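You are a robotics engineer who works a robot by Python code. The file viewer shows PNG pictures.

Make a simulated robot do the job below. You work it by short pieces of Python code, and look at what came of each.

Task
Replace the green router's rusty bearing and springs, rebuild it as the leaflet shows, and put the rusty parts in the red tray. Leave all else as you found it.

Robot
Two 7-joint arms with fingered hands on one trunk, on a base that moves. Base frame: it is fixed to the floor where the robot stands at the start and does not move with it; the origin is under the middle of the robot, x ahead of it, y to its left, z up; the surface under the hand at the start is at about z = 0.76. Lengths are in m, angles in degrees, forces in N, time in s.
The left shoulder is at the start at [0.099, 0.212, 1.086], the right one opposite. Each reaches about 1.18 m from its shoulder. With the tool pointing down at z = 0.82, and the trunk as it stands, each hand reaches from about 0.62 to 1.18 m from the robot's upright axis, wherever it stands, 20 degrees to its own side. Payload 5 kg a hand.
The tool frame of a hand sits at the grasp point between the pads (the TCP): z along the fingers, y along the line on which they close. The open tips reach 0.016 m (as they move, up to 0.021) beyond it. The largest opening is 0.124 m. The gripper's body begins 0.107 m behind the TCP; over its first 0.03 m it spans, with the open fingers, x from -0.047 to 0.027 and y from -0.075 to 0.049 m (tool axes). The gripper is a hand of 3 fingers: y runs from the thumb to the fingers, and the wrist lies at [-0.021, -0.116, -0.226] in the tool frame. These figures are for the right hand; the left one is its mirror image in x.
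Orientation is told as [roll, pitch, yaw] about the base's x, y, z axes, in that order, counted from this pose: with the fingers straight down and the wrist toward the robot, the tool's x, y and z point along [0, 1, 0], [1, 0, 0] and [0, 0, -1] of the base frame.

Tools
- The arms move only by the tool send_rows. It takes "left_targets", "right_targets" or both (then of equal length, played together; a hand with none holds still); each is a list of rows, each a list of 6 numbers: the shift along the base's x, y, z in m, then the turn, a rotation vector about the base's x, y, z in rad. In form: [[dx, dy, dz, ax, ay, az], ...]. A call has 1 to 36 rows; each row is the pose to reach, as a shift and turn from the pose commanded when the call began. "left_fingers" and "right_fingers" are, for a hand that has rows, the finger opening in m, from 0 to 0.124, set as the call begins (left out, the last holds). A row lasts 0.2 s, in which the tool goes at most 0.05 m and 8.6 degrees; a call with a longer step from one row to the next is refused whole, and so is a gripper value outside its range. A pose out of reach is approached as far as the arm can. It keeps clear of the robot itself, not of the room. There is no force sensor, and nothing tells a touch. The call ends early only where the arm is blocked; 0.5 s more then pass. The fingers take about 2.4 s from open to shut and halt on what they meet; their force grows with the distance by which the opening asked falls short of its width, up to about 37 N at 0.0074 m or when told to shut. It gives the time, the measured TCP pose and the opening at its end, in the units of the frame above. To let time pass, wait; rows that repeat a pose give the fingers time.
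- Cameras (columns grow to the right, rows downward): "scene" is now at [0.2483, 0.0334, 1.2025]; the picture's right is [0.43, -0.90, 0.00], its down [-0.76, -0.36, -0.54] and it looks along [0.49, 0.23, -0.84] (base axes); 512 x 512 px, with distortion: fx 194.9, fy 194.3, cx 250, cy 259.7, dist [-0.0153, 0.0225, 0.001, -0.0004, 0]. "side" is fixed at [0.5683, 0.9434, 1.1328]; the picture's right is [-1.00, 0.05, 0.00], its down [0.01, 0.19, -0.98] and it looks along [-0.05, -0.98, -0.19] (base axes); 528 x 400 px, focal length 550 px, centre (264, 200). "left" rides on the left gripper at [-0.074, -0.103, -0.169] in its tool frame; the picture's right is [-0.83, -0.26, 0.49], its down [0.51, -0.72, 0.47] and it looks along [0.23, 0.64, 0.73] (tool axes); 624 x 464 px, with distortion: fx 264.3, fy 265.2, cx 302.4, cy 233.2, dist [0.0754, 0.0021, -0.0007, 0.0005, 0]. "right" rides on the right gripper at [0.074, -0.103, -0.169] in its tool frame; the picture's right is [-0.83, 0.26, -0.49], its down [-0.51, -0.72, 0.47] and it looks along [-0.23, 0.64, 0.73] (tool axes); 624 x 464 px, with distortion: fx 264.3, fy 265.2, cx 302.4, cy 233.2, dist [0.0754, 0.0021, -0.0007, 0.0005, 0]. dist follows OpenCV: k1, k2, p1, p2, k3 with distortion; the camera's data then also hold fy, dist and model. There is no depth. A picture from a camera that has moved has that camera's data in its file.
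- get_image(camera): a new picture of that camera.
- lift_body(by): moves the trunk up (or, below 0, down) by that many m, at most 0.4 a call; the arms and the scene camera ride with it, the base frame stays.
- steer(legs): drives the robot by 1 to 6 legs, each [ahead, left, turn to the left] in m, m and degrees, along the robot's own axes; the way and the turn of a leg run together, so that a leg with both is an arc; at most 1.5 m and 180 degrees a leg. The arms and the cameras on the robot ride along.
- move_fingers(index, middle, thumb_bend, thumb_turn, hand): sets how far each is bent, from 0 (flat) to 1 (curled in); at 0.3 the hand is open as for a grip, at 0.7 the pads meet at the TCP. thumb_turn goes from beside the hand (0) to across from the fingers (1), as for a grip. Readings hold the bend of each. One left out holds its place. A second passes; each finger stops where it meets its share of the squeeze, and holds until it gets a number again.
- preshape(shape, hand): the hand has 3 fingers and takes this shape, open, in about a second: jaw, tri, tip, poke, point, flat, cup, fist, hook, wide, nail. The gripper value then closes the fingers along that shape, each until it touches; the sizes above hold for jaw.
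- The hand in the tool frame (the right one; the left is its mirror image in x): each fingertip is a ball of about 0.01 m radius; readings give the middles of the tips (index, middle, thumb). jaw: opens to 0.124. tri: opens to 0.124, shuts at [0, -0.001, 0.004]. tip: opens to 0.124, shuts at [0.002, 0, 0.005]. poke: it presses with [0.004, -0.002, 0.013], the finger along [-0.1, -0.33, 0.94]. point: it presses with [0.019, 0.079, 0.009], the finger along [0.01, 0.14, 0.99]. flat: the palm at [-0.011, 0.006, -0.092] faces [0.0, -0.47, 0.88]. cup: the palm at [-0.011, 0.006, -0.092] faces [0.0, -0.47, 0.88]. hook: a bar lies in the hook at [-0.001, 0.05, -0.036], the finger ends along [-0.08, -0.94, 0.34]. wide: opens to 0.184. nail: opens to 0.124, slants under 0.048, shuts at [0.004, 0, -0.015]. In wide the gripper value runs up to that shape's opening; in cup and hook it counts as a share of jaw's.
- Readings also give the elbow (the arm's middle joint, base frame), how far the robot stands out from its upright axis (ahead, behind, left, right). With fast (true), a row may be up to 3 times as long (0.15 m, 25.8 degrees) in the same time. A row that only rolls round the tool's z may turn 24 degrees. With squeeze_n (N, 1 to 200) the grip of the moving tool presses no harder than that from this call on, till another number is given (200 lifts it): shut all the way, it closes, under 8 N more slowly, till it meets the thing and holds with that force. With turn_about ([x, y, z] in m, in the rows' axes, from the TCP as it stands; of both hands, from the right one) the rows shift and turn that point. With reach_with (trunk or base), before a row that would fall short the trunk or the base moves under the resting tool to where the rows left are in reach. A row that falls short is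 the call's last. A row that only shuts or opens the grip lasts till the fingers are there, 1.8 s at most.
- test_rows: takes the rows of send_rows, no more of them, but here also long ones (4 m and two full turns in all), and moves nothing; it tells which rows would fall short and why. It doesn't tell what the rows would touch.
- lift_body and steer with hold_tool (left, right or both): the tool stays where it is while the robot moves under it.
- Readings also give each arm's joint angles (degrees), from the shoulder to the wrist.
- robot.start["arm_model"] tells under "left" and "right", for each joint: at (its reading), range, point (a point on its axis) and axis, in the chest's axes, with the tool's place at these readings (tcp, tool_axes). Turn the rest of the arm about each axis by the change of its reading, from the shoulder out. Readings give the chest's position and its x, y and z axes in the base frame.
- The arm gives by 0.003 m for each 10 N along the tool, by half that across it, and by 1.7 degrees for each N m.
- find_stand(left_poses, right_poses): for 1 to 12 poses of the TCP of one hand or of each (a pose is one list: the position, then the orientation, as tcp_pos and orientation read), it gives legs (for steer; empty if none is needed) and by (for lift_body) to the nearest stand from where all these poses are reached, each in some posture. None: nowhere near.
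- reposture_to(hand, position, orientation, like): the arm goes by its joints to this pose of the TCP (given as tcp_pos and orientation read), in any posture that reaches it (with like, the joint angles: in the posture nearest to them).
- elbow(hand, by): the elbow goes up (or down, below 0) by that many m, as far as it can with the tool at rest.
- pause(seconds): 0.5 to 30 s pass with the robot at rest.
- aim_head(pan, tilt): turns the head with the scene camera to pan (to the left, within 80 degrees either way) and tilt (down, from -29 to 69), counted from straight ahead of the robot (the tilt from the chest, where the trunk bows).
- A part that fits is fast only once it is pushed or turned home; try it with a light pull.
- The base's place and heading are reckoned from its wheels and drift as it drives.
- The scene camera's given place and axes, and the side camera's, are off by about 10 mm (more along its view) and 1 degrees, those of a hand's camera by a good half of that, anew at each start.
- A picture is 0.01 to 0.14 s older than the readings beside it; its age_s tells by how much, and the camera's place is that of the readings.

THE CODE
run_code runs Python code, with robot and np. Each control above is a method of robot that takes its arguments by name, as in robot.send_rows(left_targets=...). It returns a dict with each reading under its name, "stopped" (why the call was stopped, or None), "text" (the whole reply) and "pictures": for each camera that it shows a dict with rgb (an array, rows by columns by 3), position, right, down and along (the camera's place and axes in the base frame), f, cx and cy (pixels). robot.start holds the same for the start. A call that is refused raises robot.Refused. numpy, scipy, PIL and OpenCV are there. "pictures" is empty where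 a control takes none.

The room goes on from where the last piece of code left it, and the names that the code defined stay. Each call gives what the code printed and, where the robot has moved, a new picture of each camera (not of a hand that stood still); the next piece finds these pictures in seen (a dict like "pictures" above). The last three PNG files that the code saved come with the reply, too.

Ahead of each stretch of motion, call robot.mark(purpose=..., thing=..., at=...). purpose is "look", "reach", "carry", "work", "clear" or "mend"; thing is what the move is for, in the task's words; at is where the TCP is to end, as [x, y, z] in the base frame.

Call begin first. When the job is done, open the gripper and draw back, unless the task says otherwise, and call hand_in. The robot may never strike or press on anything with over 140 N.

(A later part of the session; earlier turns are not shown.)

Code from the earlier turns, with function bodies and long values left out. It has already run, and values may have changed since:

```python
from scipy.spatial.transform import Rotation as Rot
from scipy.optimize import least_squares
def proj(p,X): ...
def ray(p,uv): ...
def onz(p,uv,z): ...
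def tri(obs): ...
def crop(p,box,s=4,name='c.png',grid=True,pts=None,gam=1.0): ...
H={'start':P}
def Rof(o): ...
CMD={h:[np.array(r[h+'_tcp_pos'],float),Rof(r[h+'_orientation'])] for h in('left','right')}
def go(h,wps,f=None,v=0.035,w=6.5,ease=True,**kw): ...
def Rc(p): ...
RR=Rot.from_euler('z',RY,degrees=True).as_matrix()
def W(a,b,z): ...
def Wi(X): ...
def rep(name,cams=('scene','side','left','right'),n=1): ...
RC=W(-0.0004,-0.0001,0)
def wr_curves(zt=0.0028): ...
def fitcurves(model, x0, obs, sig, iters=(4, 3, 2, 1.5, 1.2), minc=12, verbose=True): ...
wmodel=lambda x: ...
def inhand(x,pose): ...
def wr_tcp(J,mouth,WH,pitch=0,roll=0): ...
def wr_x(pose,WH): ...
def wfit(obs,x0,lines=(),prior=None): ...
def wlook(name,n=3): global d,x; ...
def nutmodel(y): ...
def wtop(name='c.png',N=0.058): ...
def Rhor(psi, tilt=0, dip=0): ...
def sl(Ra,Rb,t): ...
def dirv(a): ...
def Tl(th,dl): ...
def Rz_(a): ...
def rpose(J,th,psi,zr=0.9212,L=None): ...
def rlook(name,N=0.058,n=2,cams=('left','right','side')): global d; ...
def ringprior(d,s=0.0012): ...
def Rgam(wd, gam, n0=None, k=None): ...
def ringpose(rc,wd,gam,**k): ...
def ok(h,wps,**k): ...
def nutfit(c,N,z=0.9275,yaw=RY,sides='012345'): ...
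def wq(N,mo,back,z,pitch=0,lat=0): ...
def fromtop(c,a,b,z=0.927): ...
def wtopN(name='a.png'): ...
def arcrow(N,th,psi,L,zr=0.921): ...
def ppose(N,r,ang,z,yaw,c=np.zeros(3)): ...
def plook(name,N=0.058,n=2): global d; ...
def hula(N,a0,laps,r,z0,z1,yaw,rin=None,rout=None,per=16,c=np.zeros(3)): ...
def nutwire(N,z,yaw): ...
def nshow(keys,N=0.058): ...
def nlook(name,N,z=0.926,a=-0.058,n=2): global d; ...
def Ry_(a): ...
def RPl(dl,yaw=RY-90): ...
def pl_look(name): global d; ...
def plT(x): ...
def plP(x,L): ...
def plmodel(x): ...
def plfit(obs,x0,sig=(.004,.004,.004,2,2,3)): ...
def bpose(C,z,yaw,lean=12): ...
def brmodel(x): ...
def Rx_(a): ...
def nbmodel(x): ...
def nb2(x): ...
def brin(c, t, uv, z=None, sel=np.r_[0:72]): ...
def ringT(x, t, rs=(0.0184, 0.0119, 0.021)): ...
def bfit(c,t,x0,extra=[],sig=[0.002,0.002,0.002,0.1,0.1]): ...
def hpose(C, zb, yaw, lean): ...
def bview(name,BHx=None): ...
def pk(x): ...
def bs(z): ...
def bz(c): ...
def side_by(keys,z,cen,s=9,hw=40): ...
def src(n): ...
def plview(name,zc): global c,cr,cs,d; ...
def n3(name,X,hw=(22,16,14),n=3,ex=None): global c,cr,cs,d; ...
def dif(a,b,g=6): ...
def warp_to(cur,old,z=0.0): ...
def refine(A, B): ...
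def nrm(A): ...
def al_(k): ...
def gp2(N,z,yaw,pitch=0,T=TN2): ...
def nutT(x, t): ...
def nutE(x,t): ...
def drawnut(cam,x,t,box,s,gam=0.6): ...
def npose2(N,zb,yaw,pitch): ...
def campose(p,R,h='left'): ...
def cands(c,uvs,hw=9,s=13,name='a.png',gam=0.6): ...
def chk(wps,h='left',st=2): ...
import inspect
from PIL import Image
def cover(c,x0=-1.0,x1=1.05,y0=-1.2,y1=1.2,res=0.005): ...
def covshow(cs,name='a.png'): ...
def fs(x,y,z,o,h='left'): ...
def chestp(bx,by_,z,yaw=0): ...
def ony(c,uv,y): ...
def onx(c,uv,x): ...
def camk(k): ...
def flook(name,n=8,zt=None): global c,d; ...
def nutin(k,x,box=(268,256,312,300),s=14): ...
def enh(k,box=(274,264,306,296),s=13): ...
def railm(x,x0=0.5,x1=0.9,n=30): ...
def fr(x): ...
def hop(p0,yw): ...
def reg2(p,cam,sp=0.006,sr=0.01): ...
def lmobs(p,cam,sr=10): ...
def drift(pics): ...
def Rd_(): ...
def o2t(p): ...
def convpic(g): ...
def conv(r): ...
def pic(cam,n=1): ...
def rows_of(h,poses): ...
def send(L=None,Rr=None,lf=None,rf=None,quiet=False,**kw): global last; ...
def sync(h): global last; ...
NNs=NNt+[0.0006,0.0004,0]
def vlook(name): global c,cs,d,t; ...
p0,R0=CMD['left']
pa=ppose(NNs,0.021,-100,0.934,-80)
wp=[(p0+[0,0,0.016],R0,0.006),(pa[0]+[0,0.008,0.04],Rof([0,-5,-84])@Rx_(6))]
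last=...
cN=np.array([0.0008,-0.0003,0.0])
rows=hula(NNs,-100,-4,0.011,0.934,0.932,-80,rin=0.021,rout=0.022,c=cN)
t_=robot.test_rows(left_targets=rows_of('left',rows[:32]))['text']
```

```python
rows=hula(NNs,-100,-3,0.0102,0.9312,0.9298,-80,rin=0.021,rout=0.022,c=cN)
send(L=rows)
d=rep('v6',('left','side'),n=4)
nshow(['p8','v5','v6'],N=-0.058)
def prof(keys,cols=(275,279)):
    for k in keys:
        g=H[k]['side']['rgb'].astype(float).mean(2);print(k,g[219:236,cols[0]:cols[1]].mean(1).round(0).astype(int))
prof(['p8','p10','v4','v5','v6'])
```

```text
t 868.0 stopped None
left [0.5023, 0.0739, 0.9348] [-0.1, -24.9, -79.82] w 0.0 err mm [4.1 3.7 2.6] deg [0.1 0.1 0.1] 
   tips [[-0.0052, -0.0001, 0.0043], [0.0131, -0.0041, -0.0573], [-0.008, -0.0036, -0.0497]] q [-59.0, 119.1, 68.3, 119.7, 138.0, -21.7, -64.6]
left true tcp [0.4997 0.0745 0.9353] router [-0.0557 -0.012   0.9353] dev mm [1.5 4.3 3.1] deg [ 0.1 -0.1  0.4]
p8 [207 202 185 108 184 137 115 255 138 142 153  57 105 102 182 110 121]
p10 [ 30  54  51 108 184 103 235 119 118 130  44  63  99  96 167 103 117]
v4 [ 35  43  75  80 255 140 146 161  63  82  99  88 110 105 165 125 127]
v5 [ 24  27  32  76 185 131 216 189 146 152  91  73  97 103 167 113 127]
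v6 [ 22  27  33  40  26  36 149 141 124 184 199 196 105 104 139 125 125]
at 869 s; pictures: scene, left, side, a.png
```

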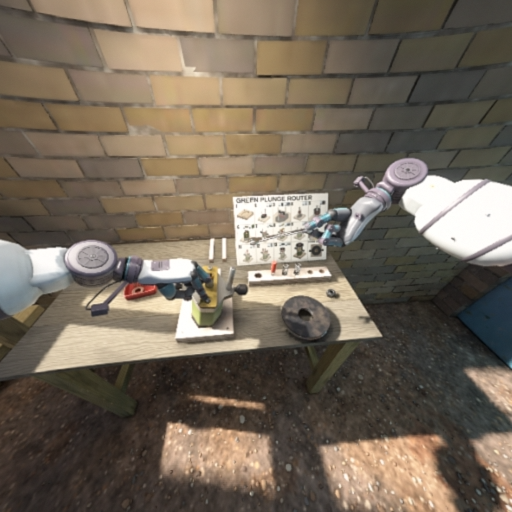

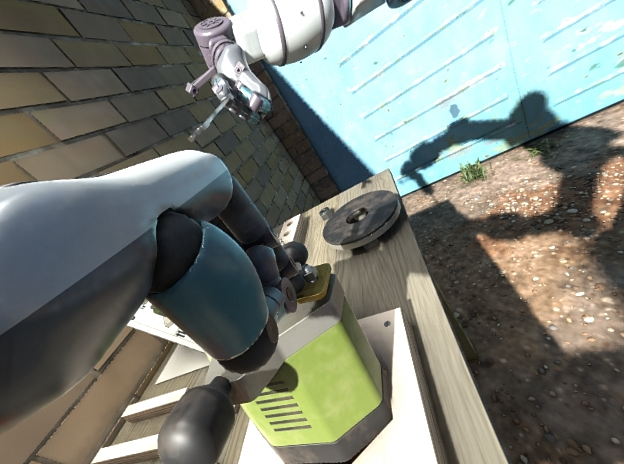

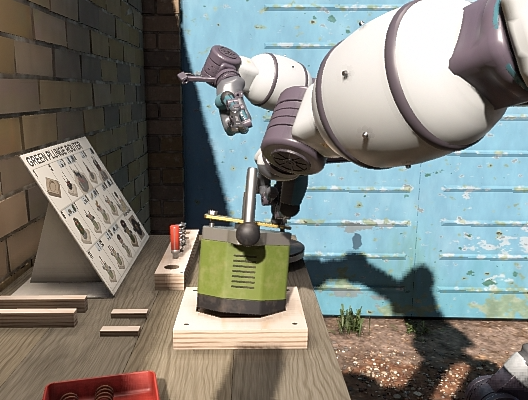

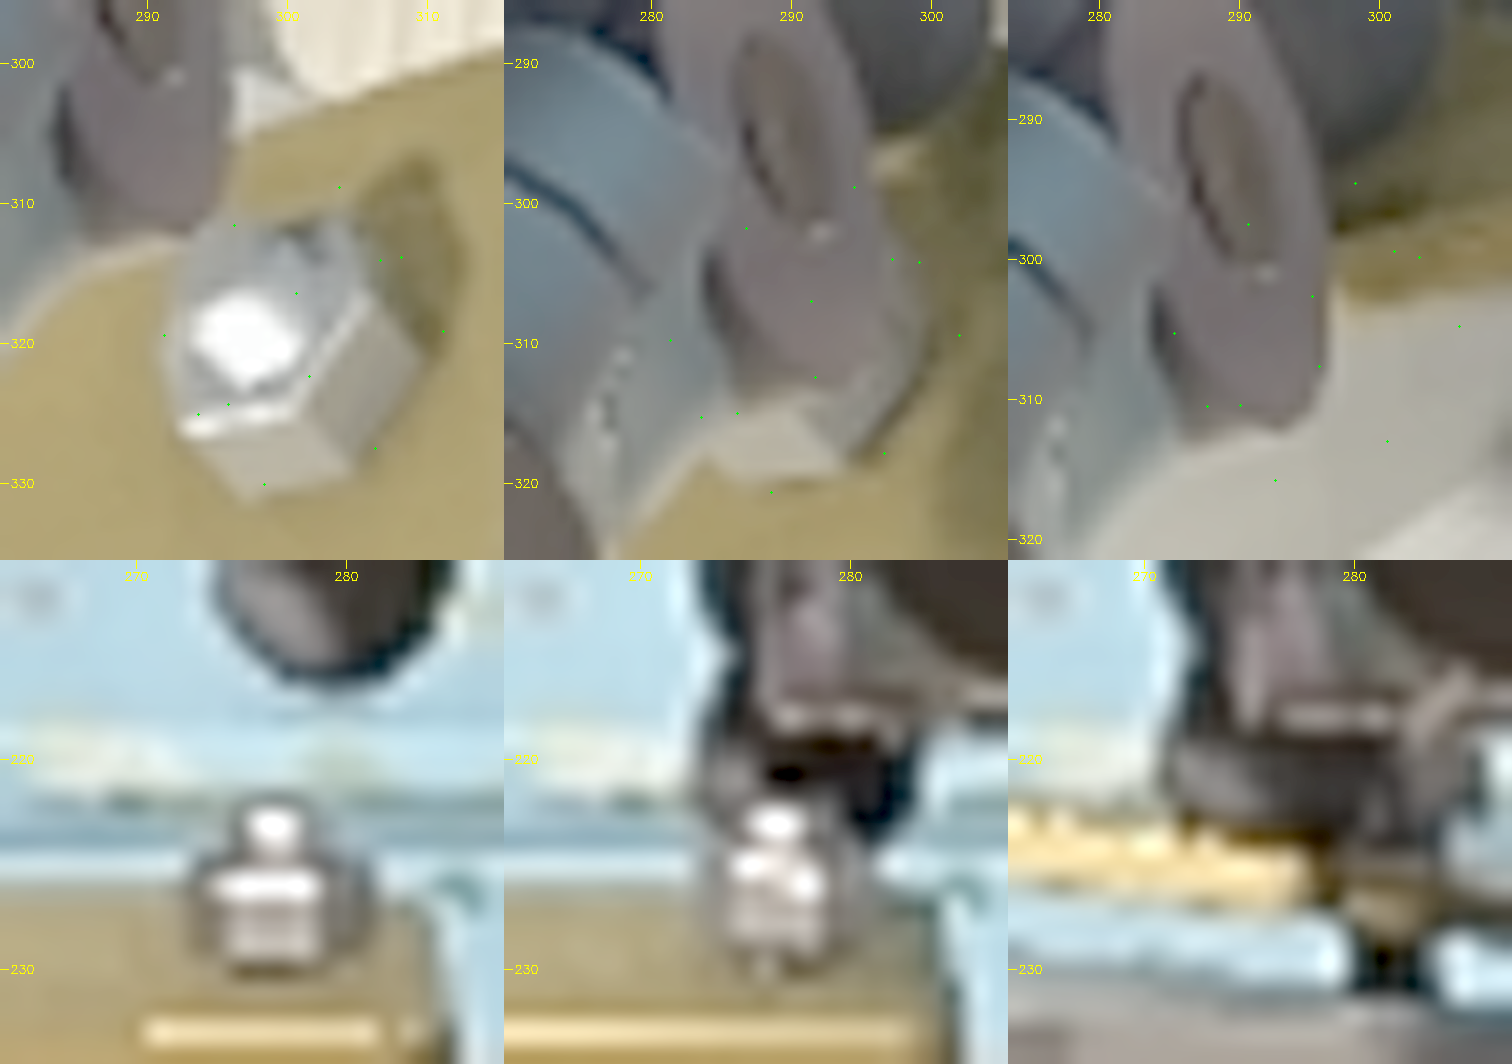

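```python
d=rep('v7',n=6)
crop(d['side'],(160,150,320,360),7,'a.png',gam=0.8)
crop(d['left'],(140,230,440,464),5,'b.png',gam=0.7)
crop(d['right'],(140,110,320,320),7,'c.png',gam=0.7)
```

```text
left true tcp [0.4996 0.0743 0.9353] router [-0.0558 -0.0122  0.9353] dev mm [1.4 4.1 3.1] deg [ 0.1 -0.1  0.4]
right true tcp [ 0.5594 -0.2242  1.0944] router [ 0.012  -0.309   1.0944] dev mm [0.4 1.5 0.4] deg [ 0.  -0.1 -0.2]
at 869 s; pictures: a.png, b.png, c.png
```

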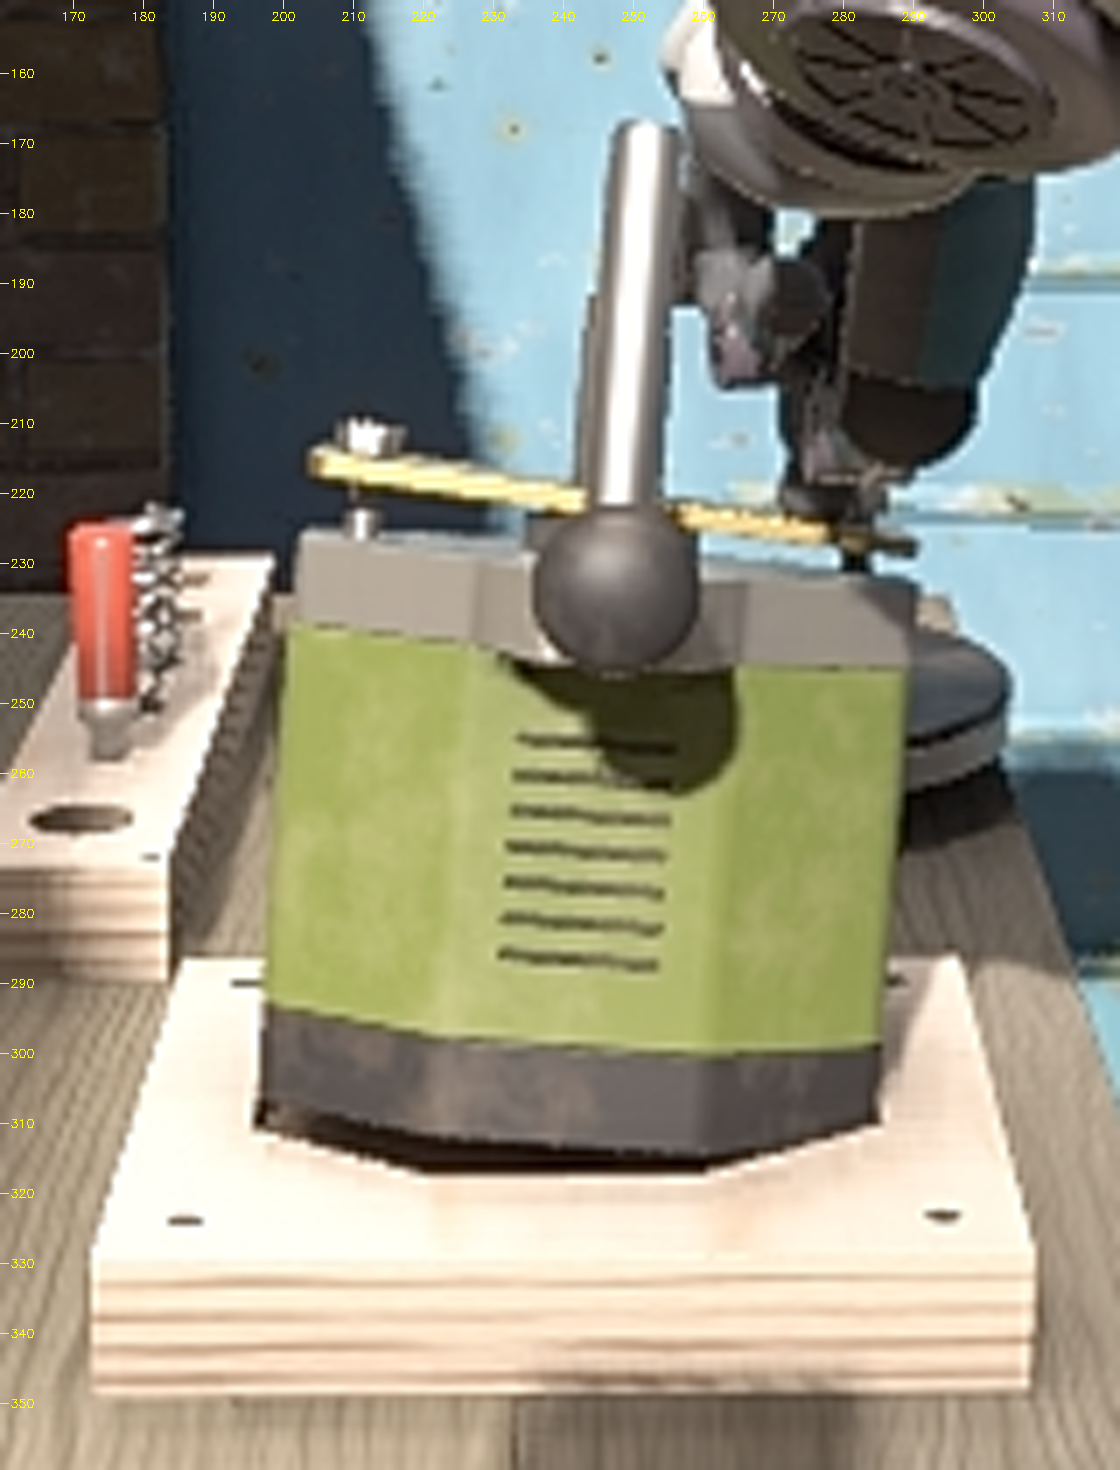

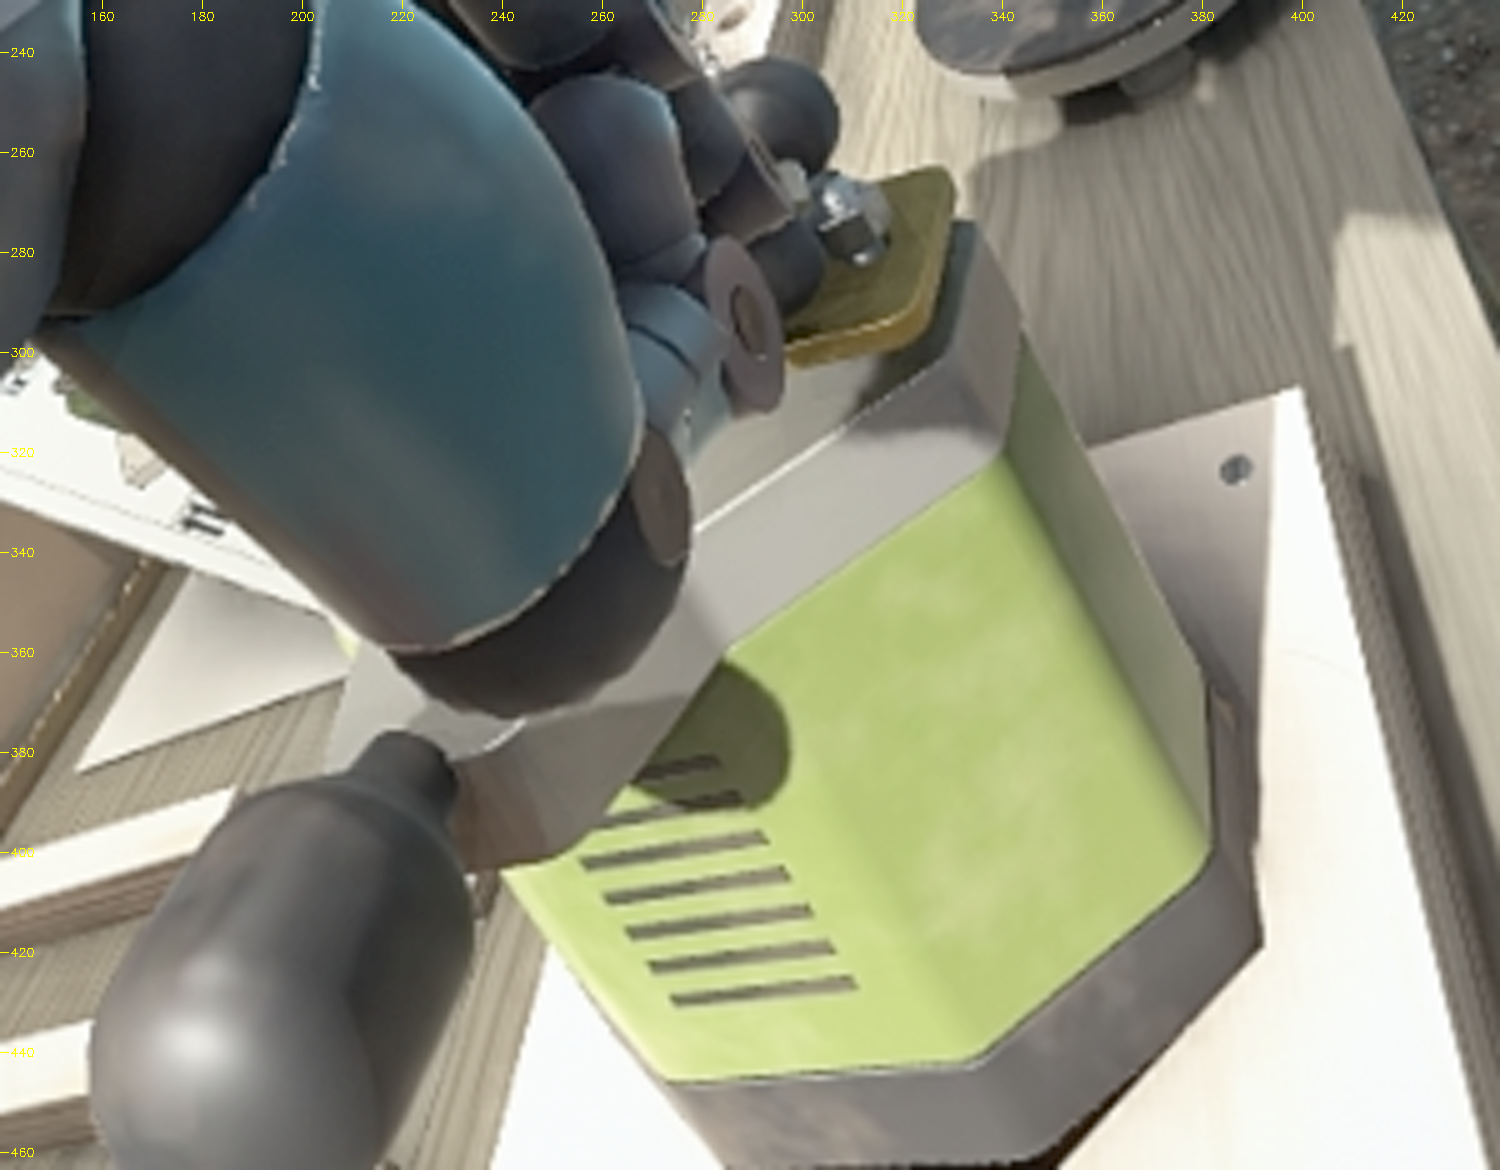

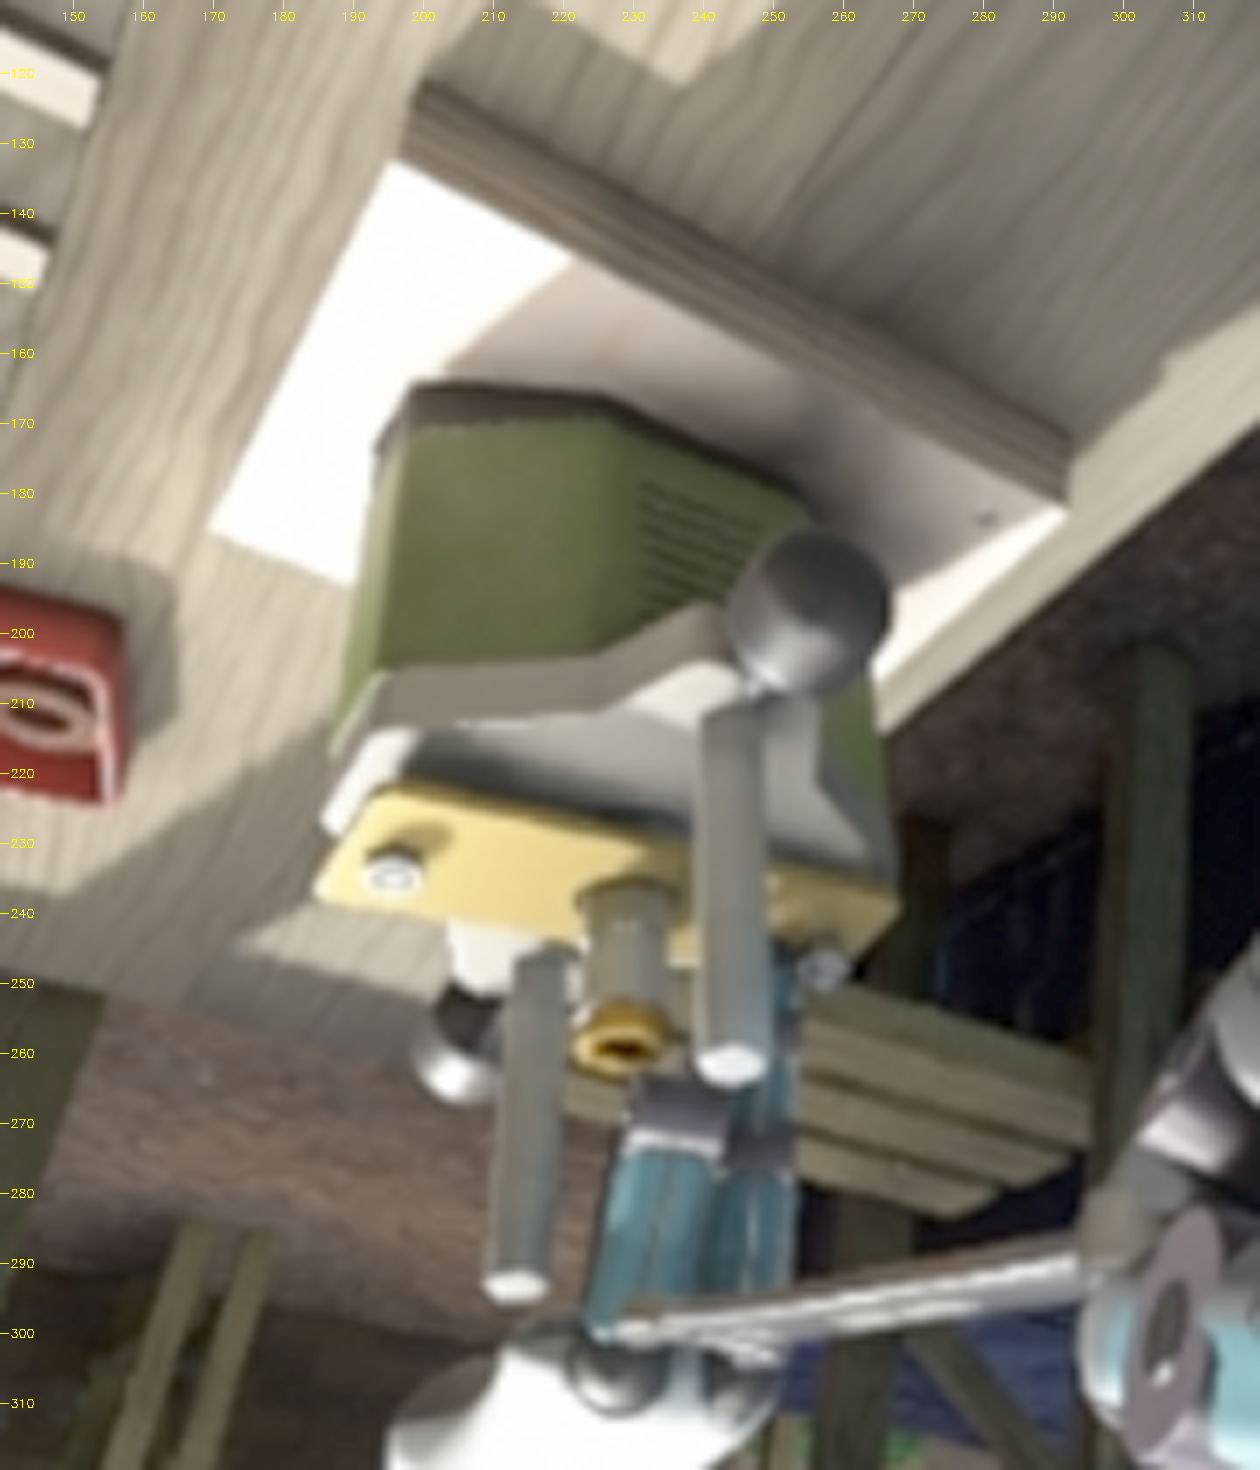

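```python
c5=H['v5']['leftc'];s5=H['v5']['sidec']
crop(c5,(240,280,420,464),8,'a.png',gam=0.7)
crop(s5,(185,215,300,330),12,'b.png',gam=0.8)
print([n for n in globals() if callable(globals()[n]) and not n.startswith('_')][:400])
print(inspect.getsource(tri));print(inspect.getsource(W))
```

```text
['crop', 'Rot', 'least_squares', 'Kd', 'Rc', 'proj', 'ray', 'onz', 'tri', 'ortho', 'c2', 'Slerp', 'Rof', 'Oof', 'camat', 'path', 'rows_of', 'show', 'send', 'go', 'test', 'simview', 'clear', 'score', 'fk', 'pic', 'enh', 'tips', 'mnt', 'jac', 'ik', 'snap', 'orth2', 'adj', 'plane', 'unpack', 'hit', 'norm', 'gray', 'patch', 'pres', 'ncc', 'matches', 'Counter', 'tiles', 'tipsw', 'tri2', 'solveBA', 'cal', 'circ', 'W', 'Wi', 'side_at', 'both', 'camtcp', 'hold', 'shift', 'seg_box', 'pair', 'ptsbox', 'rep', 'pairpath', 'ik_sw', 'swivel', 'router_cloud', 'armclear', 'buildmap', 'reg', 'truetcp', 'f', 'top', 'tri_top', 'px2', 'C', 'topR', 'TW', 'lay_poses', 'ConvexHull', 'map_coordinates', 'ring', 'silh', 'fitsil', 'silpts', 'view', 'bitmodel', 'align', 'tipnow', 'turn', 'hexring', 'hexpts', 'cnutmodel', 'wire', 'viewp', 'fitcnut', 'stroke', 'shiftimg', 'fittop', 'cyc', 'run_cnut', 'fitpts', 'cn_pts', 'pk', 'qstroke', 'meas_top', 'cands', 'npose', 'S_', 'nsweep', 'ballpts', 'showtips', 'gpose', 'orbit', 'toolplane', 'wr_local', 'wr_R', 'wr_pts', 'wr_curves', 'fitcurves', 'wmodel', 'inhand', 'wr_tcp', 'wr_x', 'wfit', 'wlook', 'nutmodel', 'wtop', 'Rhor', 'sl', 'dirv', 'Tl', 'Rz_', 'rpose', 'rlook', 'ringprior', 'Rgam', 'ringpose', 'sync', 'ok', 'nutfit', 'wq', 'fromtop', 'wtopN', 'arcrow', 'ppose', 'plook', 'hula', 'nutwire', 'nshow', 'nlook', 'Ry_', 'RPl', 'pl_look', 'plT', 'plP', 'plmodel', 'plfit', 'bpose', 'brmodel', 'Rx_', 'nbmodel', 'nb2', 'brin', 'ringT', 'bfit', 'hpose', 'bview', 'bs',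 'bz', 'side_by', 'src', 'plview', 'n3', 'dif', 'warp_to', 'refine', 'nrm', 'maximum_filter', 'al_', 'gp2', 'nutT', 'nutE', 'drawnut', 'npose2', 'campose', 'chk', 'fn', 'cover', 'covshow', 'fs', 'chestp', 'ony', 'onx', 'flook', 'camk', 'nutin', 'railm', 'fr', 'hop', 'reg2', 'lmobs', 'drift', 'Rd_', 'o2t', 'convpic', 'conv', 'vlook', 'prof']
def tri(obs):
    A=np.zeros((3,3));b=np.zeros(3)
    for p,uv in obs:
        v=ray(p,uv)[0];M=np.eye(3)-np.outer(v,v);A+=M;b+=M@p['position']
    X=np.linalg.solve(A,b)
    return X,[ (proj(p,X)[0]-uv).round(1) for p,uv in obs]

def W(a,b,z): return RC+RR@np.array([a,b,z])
at 869 s; pictures: a.png, b.png
```

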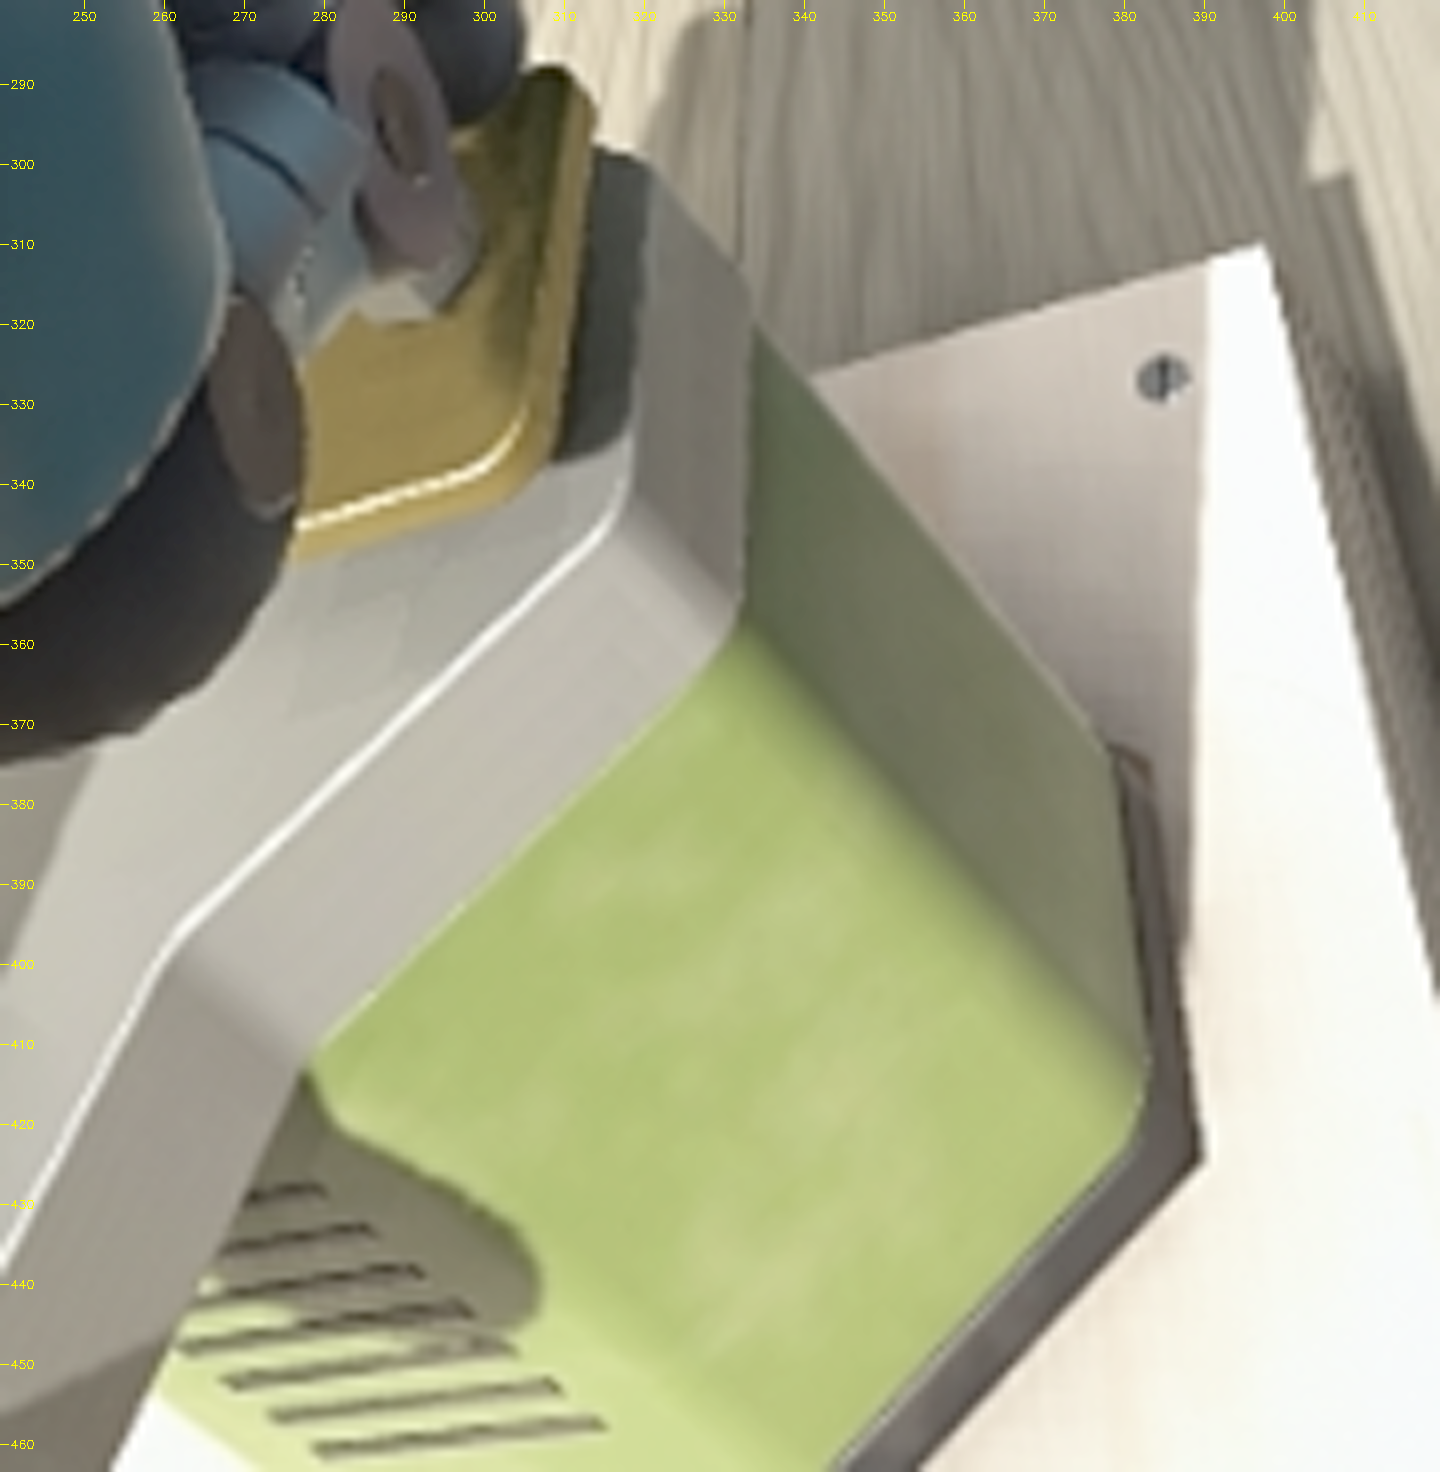

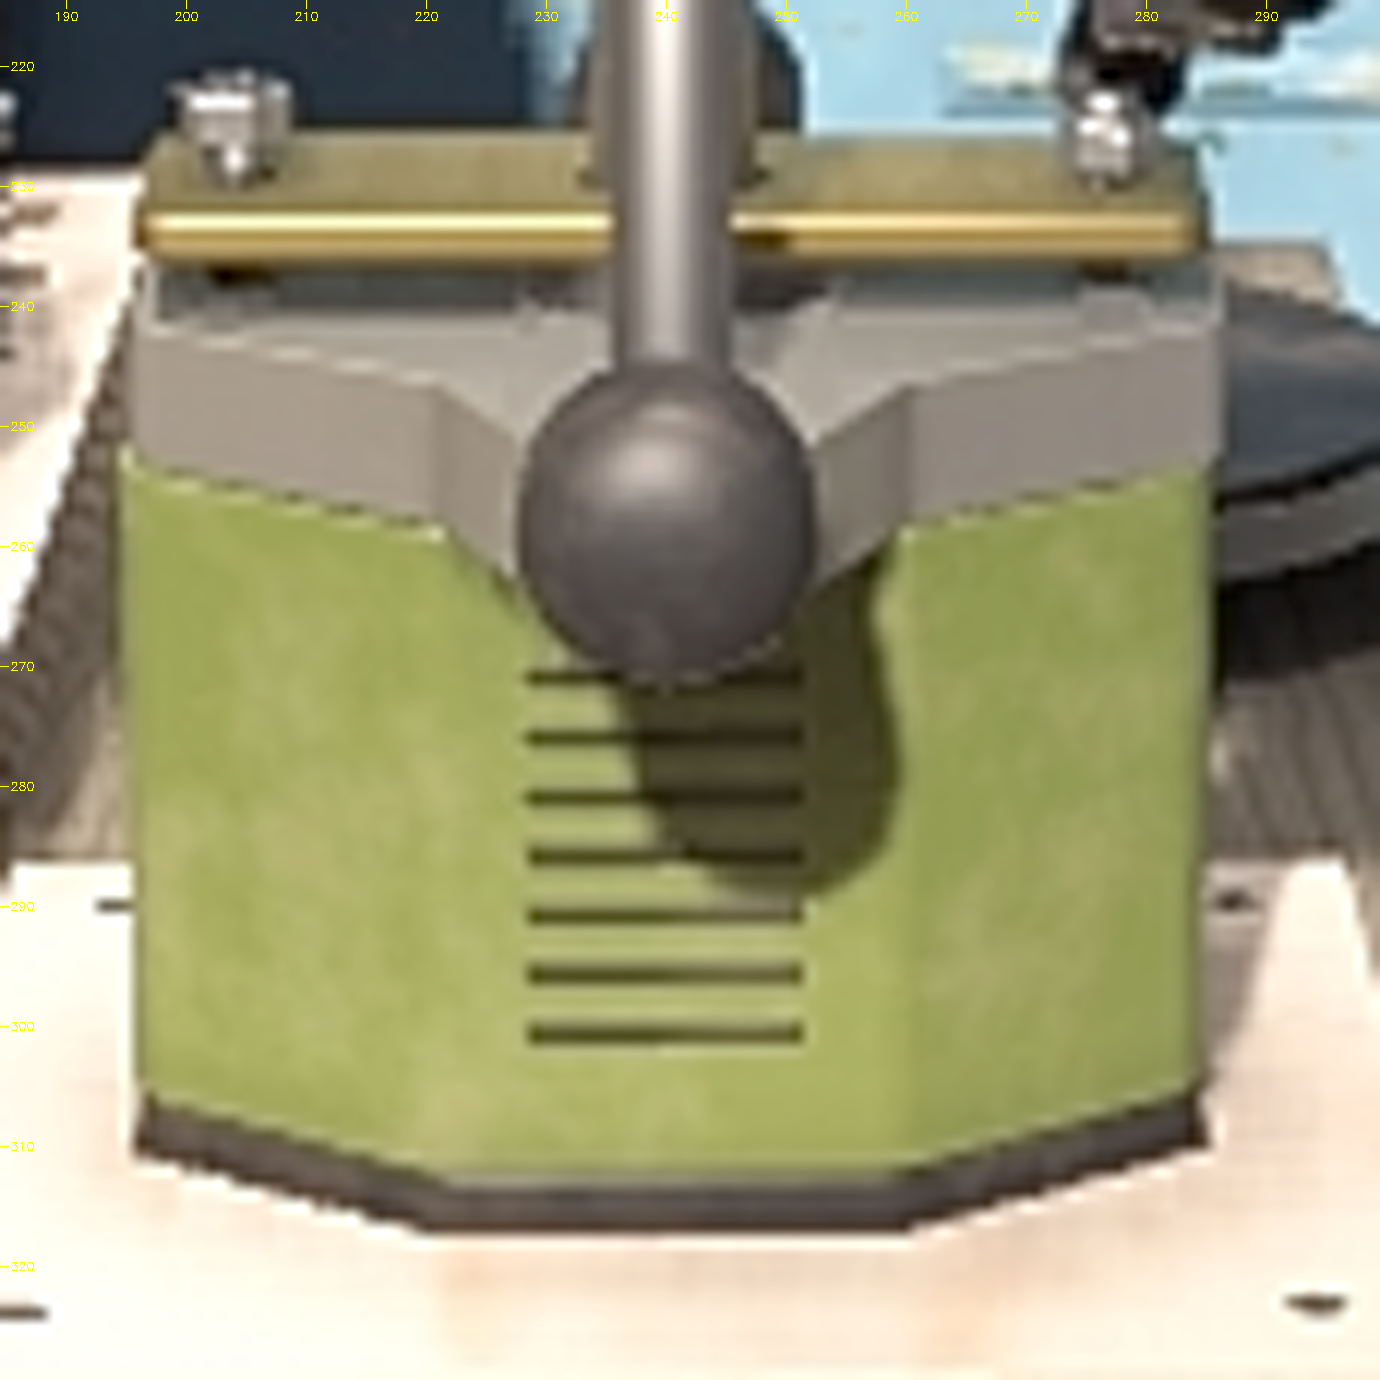

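```python
s5=H['v5']['sidec'];c7=H['v7']['leftc'];s7=H['v7']['sidec'];r7=H['v7']['rightc']
for uv in((195.8,310.7),(220.5,317.3),(260,317.3),(285.3,310.2)): print('pocket',Wi(onz(s5,np.array([uv]),0.792)[0]))
for uv in((390.2,424.5),(383,373)): print('pocket L',Wi(onz(c5,np.array([uv]),0.792)[0]))
def onb(cam,uv,b):
    r=ray(cam,np.array(uv,float))[0];o=Wi(cam['position']);r=RR.T@r;return o+r*(b-o[1])/r[1]
for uv in((228.5,300.6),(251.4,300.6),(228.5,270.9),(260,312.6),(221,312.6)): print('b=.05',onb(s5,uv,0.049))
# features: (a,b,z), observations
F=[((0,0.06,1.005),[(s7,(251.6,167)),(r7,(213,293.5))]),((0,-0.06,1.005),[(r7,(243.8,261.8))]),((0,0,0.968),[(r7,(228.7,259.2))]),((0.058,0,0.933),[(r7,(195.5,234.6)),(s7,(212,209.8))]),
   (tuple(onb(s5,(228.5,300.6),0.049)),[(s7,(230.8,285.7)),(c7,(274,429.7))]),(tuple(onb(s5,(251.4,300.6),0.049)),[(s7,(253.6,287.6)),(c7,(310.5,426.2))]),
   (tuple(onb(s5,(228.5,270.9),0.049)),[(s7,(233.3,255))]),((0,-0.104,0.905),[(r7,(255,197.3))]),((0,0.104,0.905),[(s7,(247.5,234))])]
def rpose6(x):
    Q=Rot.from_rotvec(x[3:]).as_matrix();c0=np.array([0,0,0.775]);return lambda P:RC+(c0+x[:3]+(np.atleast_2d(P)-c0)@Q.T)@RR.T
def fR(x):
    g=rpose6(x);return np.concatenate([(proj(cc,g(np.array(P)))[0]-uv) for P,ob in F for cc,uv in ob])
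sol=least_squares(fR,np.zeros(6),x_scale=[.001]*3+[.01]*3,loss='soft_l1');xt=sol.x;print((xt[:3]*1e3).round(1),np.degrees(xt[3:]).round(2),sol.fun.round(1))
g=rpose6(xt)
OC=np.array([[0.071,0.02],[0.029,0.05],[-0.029,0.05],[-0.071,0.02],[-0.071,-0.02],[-0.029,-0.05],[0.029,-0.05],[0.071,-0.02]])
for zb in(0.774,):
    for o in OC: print(o,(Wi(g(np.r_[o,zb])[0])-[*o,0]).round(4))
print('near stud top',g(np.array([-0.058,0,0.933])),'nut',g(np.array([-0.058,0,0.925])))
pp,R=H['v7']['leftt'];tip=pp+R@np.array(last['left_fingertips'][0]);print('tip',tip)
Q=Rot.from_rotvec(xt[3:]).as_matrix();print('tip in router',Q.T@(Wi(tip)-np.array([0,0,0.775])-xt[:3])+[0,0,0.775])
def wirer(g,zs=(0.774,0.8)): return np.vstack([g(np.array([np.r_[OC[i]+(OC[(i+1)%8]-OC[i])*t,z] for i in range(8) for t in np.arange(8)/8])) for z in zs])
crop(s7,(185,280,300,330),12,'a.png',gam=0.6,pts=proj(s7,wirer(g)))
crop(c7,(250,340,420,464),8,'b.png',gam=0.6,pts=proj(c7,wirer(g)))
```

```text
pocket [0.0721 0.0209 0.792 ]
pocket [0.0313 0.0479 0.792 ]
pocket [-0.0301  0.0492  0.792 ]
pocket [-0.0715  0.0217  0.792 ]
pocket L [-0.073   0.0215  0.792 ]
pocket L [-0.0728 -0.021   0.792 ]
b=.05 [0.0186 0.049  0.8198]
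b=.05 [-0.0167  0.049   0.8195]
b=.05 [0.0183 0.049  0.8678]
b=.05 [-0.0301  0.049   0.7997]
b=.05 [0.0304 0.049  0.8002]
[ 0.2  1.1 11. ] [11.18 -4.17  0.55] [-0.1  0.3  0.3  0.  -0.2  0.2 -0.6  0.5  0.2  0.3  0.2  0.9  0.3  0.1 -0.1  0.1  0.2 -0.2 -0.7 -0.2  0.2  0.   0.5 -0.8  0.   0.1]
[0.071 0.02 ] [-0.0003  0.0011  0.7941]
[0.029 0.05 ] [-0.0006  0.0004  0.7968]
[-0.029  0.05 ] [-0.0005  0.0003  0.7926]
[-0.071  0.02 ] [0.0001 0.0007 0.7837]
[-0.071 -0.02 ] [0.0008 0.0015 0.7759]
[-0.029 -0.05 ] [0.0012 0.0022 0.7732]
[ 0.029 -0.05 ] [0.001  0.0023 0.7775]
[ 0.071 -0.02 ] [0.0004 0.0018 0.7863]
near stud top [[0.486  0.0572 0.9363]] nut [[0.4866 0.0587 0.9285]]
tip [0.4948 0.0717 0.9314]
tip in router [-0.05    0.0134  0.9247]
at 869 s; pictures: a.png, b.png
```

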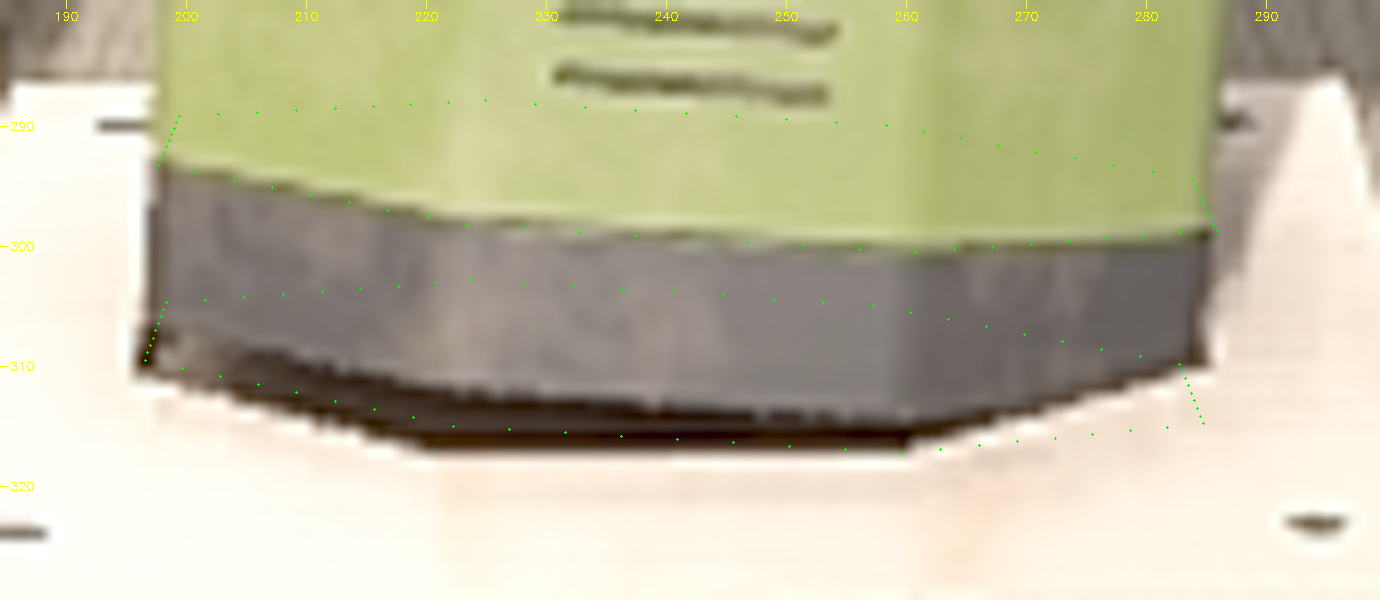

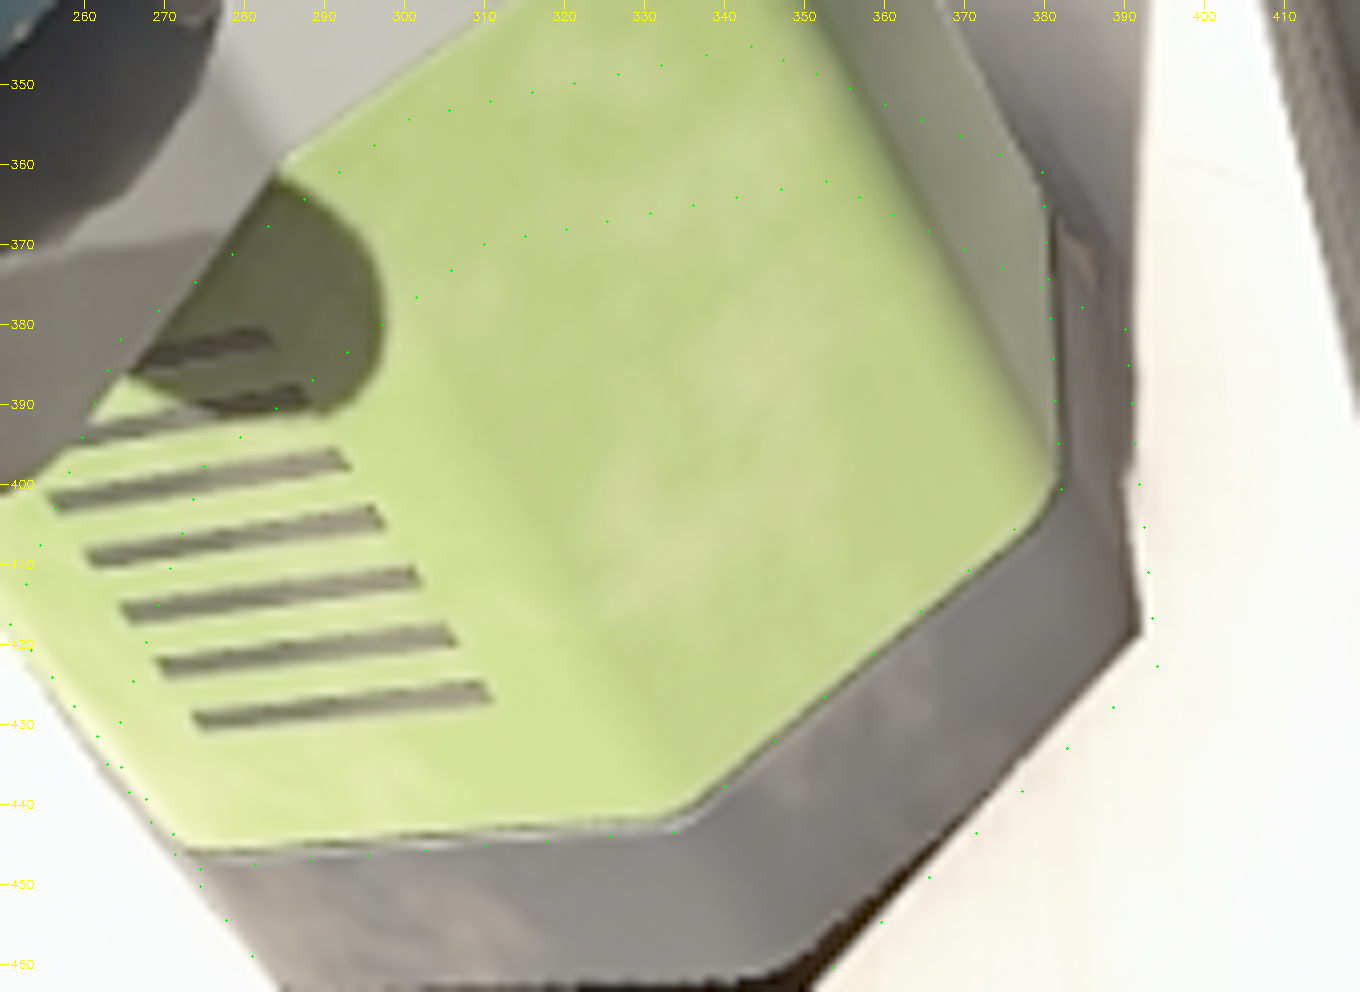

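```python
p0,R0=CMD['left'];tipR=np.array([-0.050,0.0134,0.9247])
piv=np.array([-0.029,-0.05,0.78]);pw=rpose6(xt)(piv)[0];print(Wi(pw))
def tipat(s,dz):
    Qs=Rot.from_rotvec(xt[3:]*(1-s)).as_matrix();return pw+(W(*piv)-pw)*s+RR@Qs@(tipR+[0,0,dz]-piv)
t0=tipat(0,0);ea=np.array([0.003,0.004,0.003])
ss=np.linspace(0,1,15)[1:];ss=0.5-0.5*np.cos(np.pi*ss)*0.8-0.1*np.cos(np.pi*ss)**3
ss=(ss-0.0)/ss[-1]
rows=[(p0+tipat(s,0.004*s)-t0+ea*s**2*np.array([0.6,1,1]),R0) for s in ss]
print(np.array([r_[0] for r_ in rows]).round(4)[[0,3,7,10,13]])
robot.mark(purpose='mend',thing='router',at=[float(v) for v in rows[-1][0]])
send(L=rows+[rows[-1]])
d=rep('v8',('left','side','right'),n=4)
crop(d['side'],(160,150,320,360),6,'a.png',gam=0.8)
```

```text
[-0.0283 -0.049   0.7791]
[[0.4984 0.0706 0.9322]
 [0.5008 0.0767 0.9323]
 [0.5054 0.0881 0.9324]
 [0.5092 0.0973 0.9325]
 [0.5113 0.1022 0.9325]]
t 872.0 stopped None
left [0.5114, 0.1034, 0.9309] [-0.2, -24.9, -79.82] w 0.0 err mm [ 0.1  1.2 -1.6] deg [0.1 0.2 0.1] 
   tips [[-0.0041, 0.006, 0.0047], [0.0131, -0.0041, -0.0573], [-0.008, -0.0036, -0.0497]] q [-61.4, 116.7, 71.1, 117.3, 140.6, -26.1, -68.7]
left true tcp [0.511  0.1019 0.9327] router [-0.0451  0.0157  0.9327] dev mm [-0.3 -0.3  0.3] deg [0.1 0.1 0.3]
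right true tcp [ 0.5596 -0.2253  1.0946] router [ 0.0123 -0.3101  1.0946] dev mm [0.5 0.4 0.6] deg [ 0.  -0.1 -0.2]
at 872 s; pictures: scene, left, side, a.png
```

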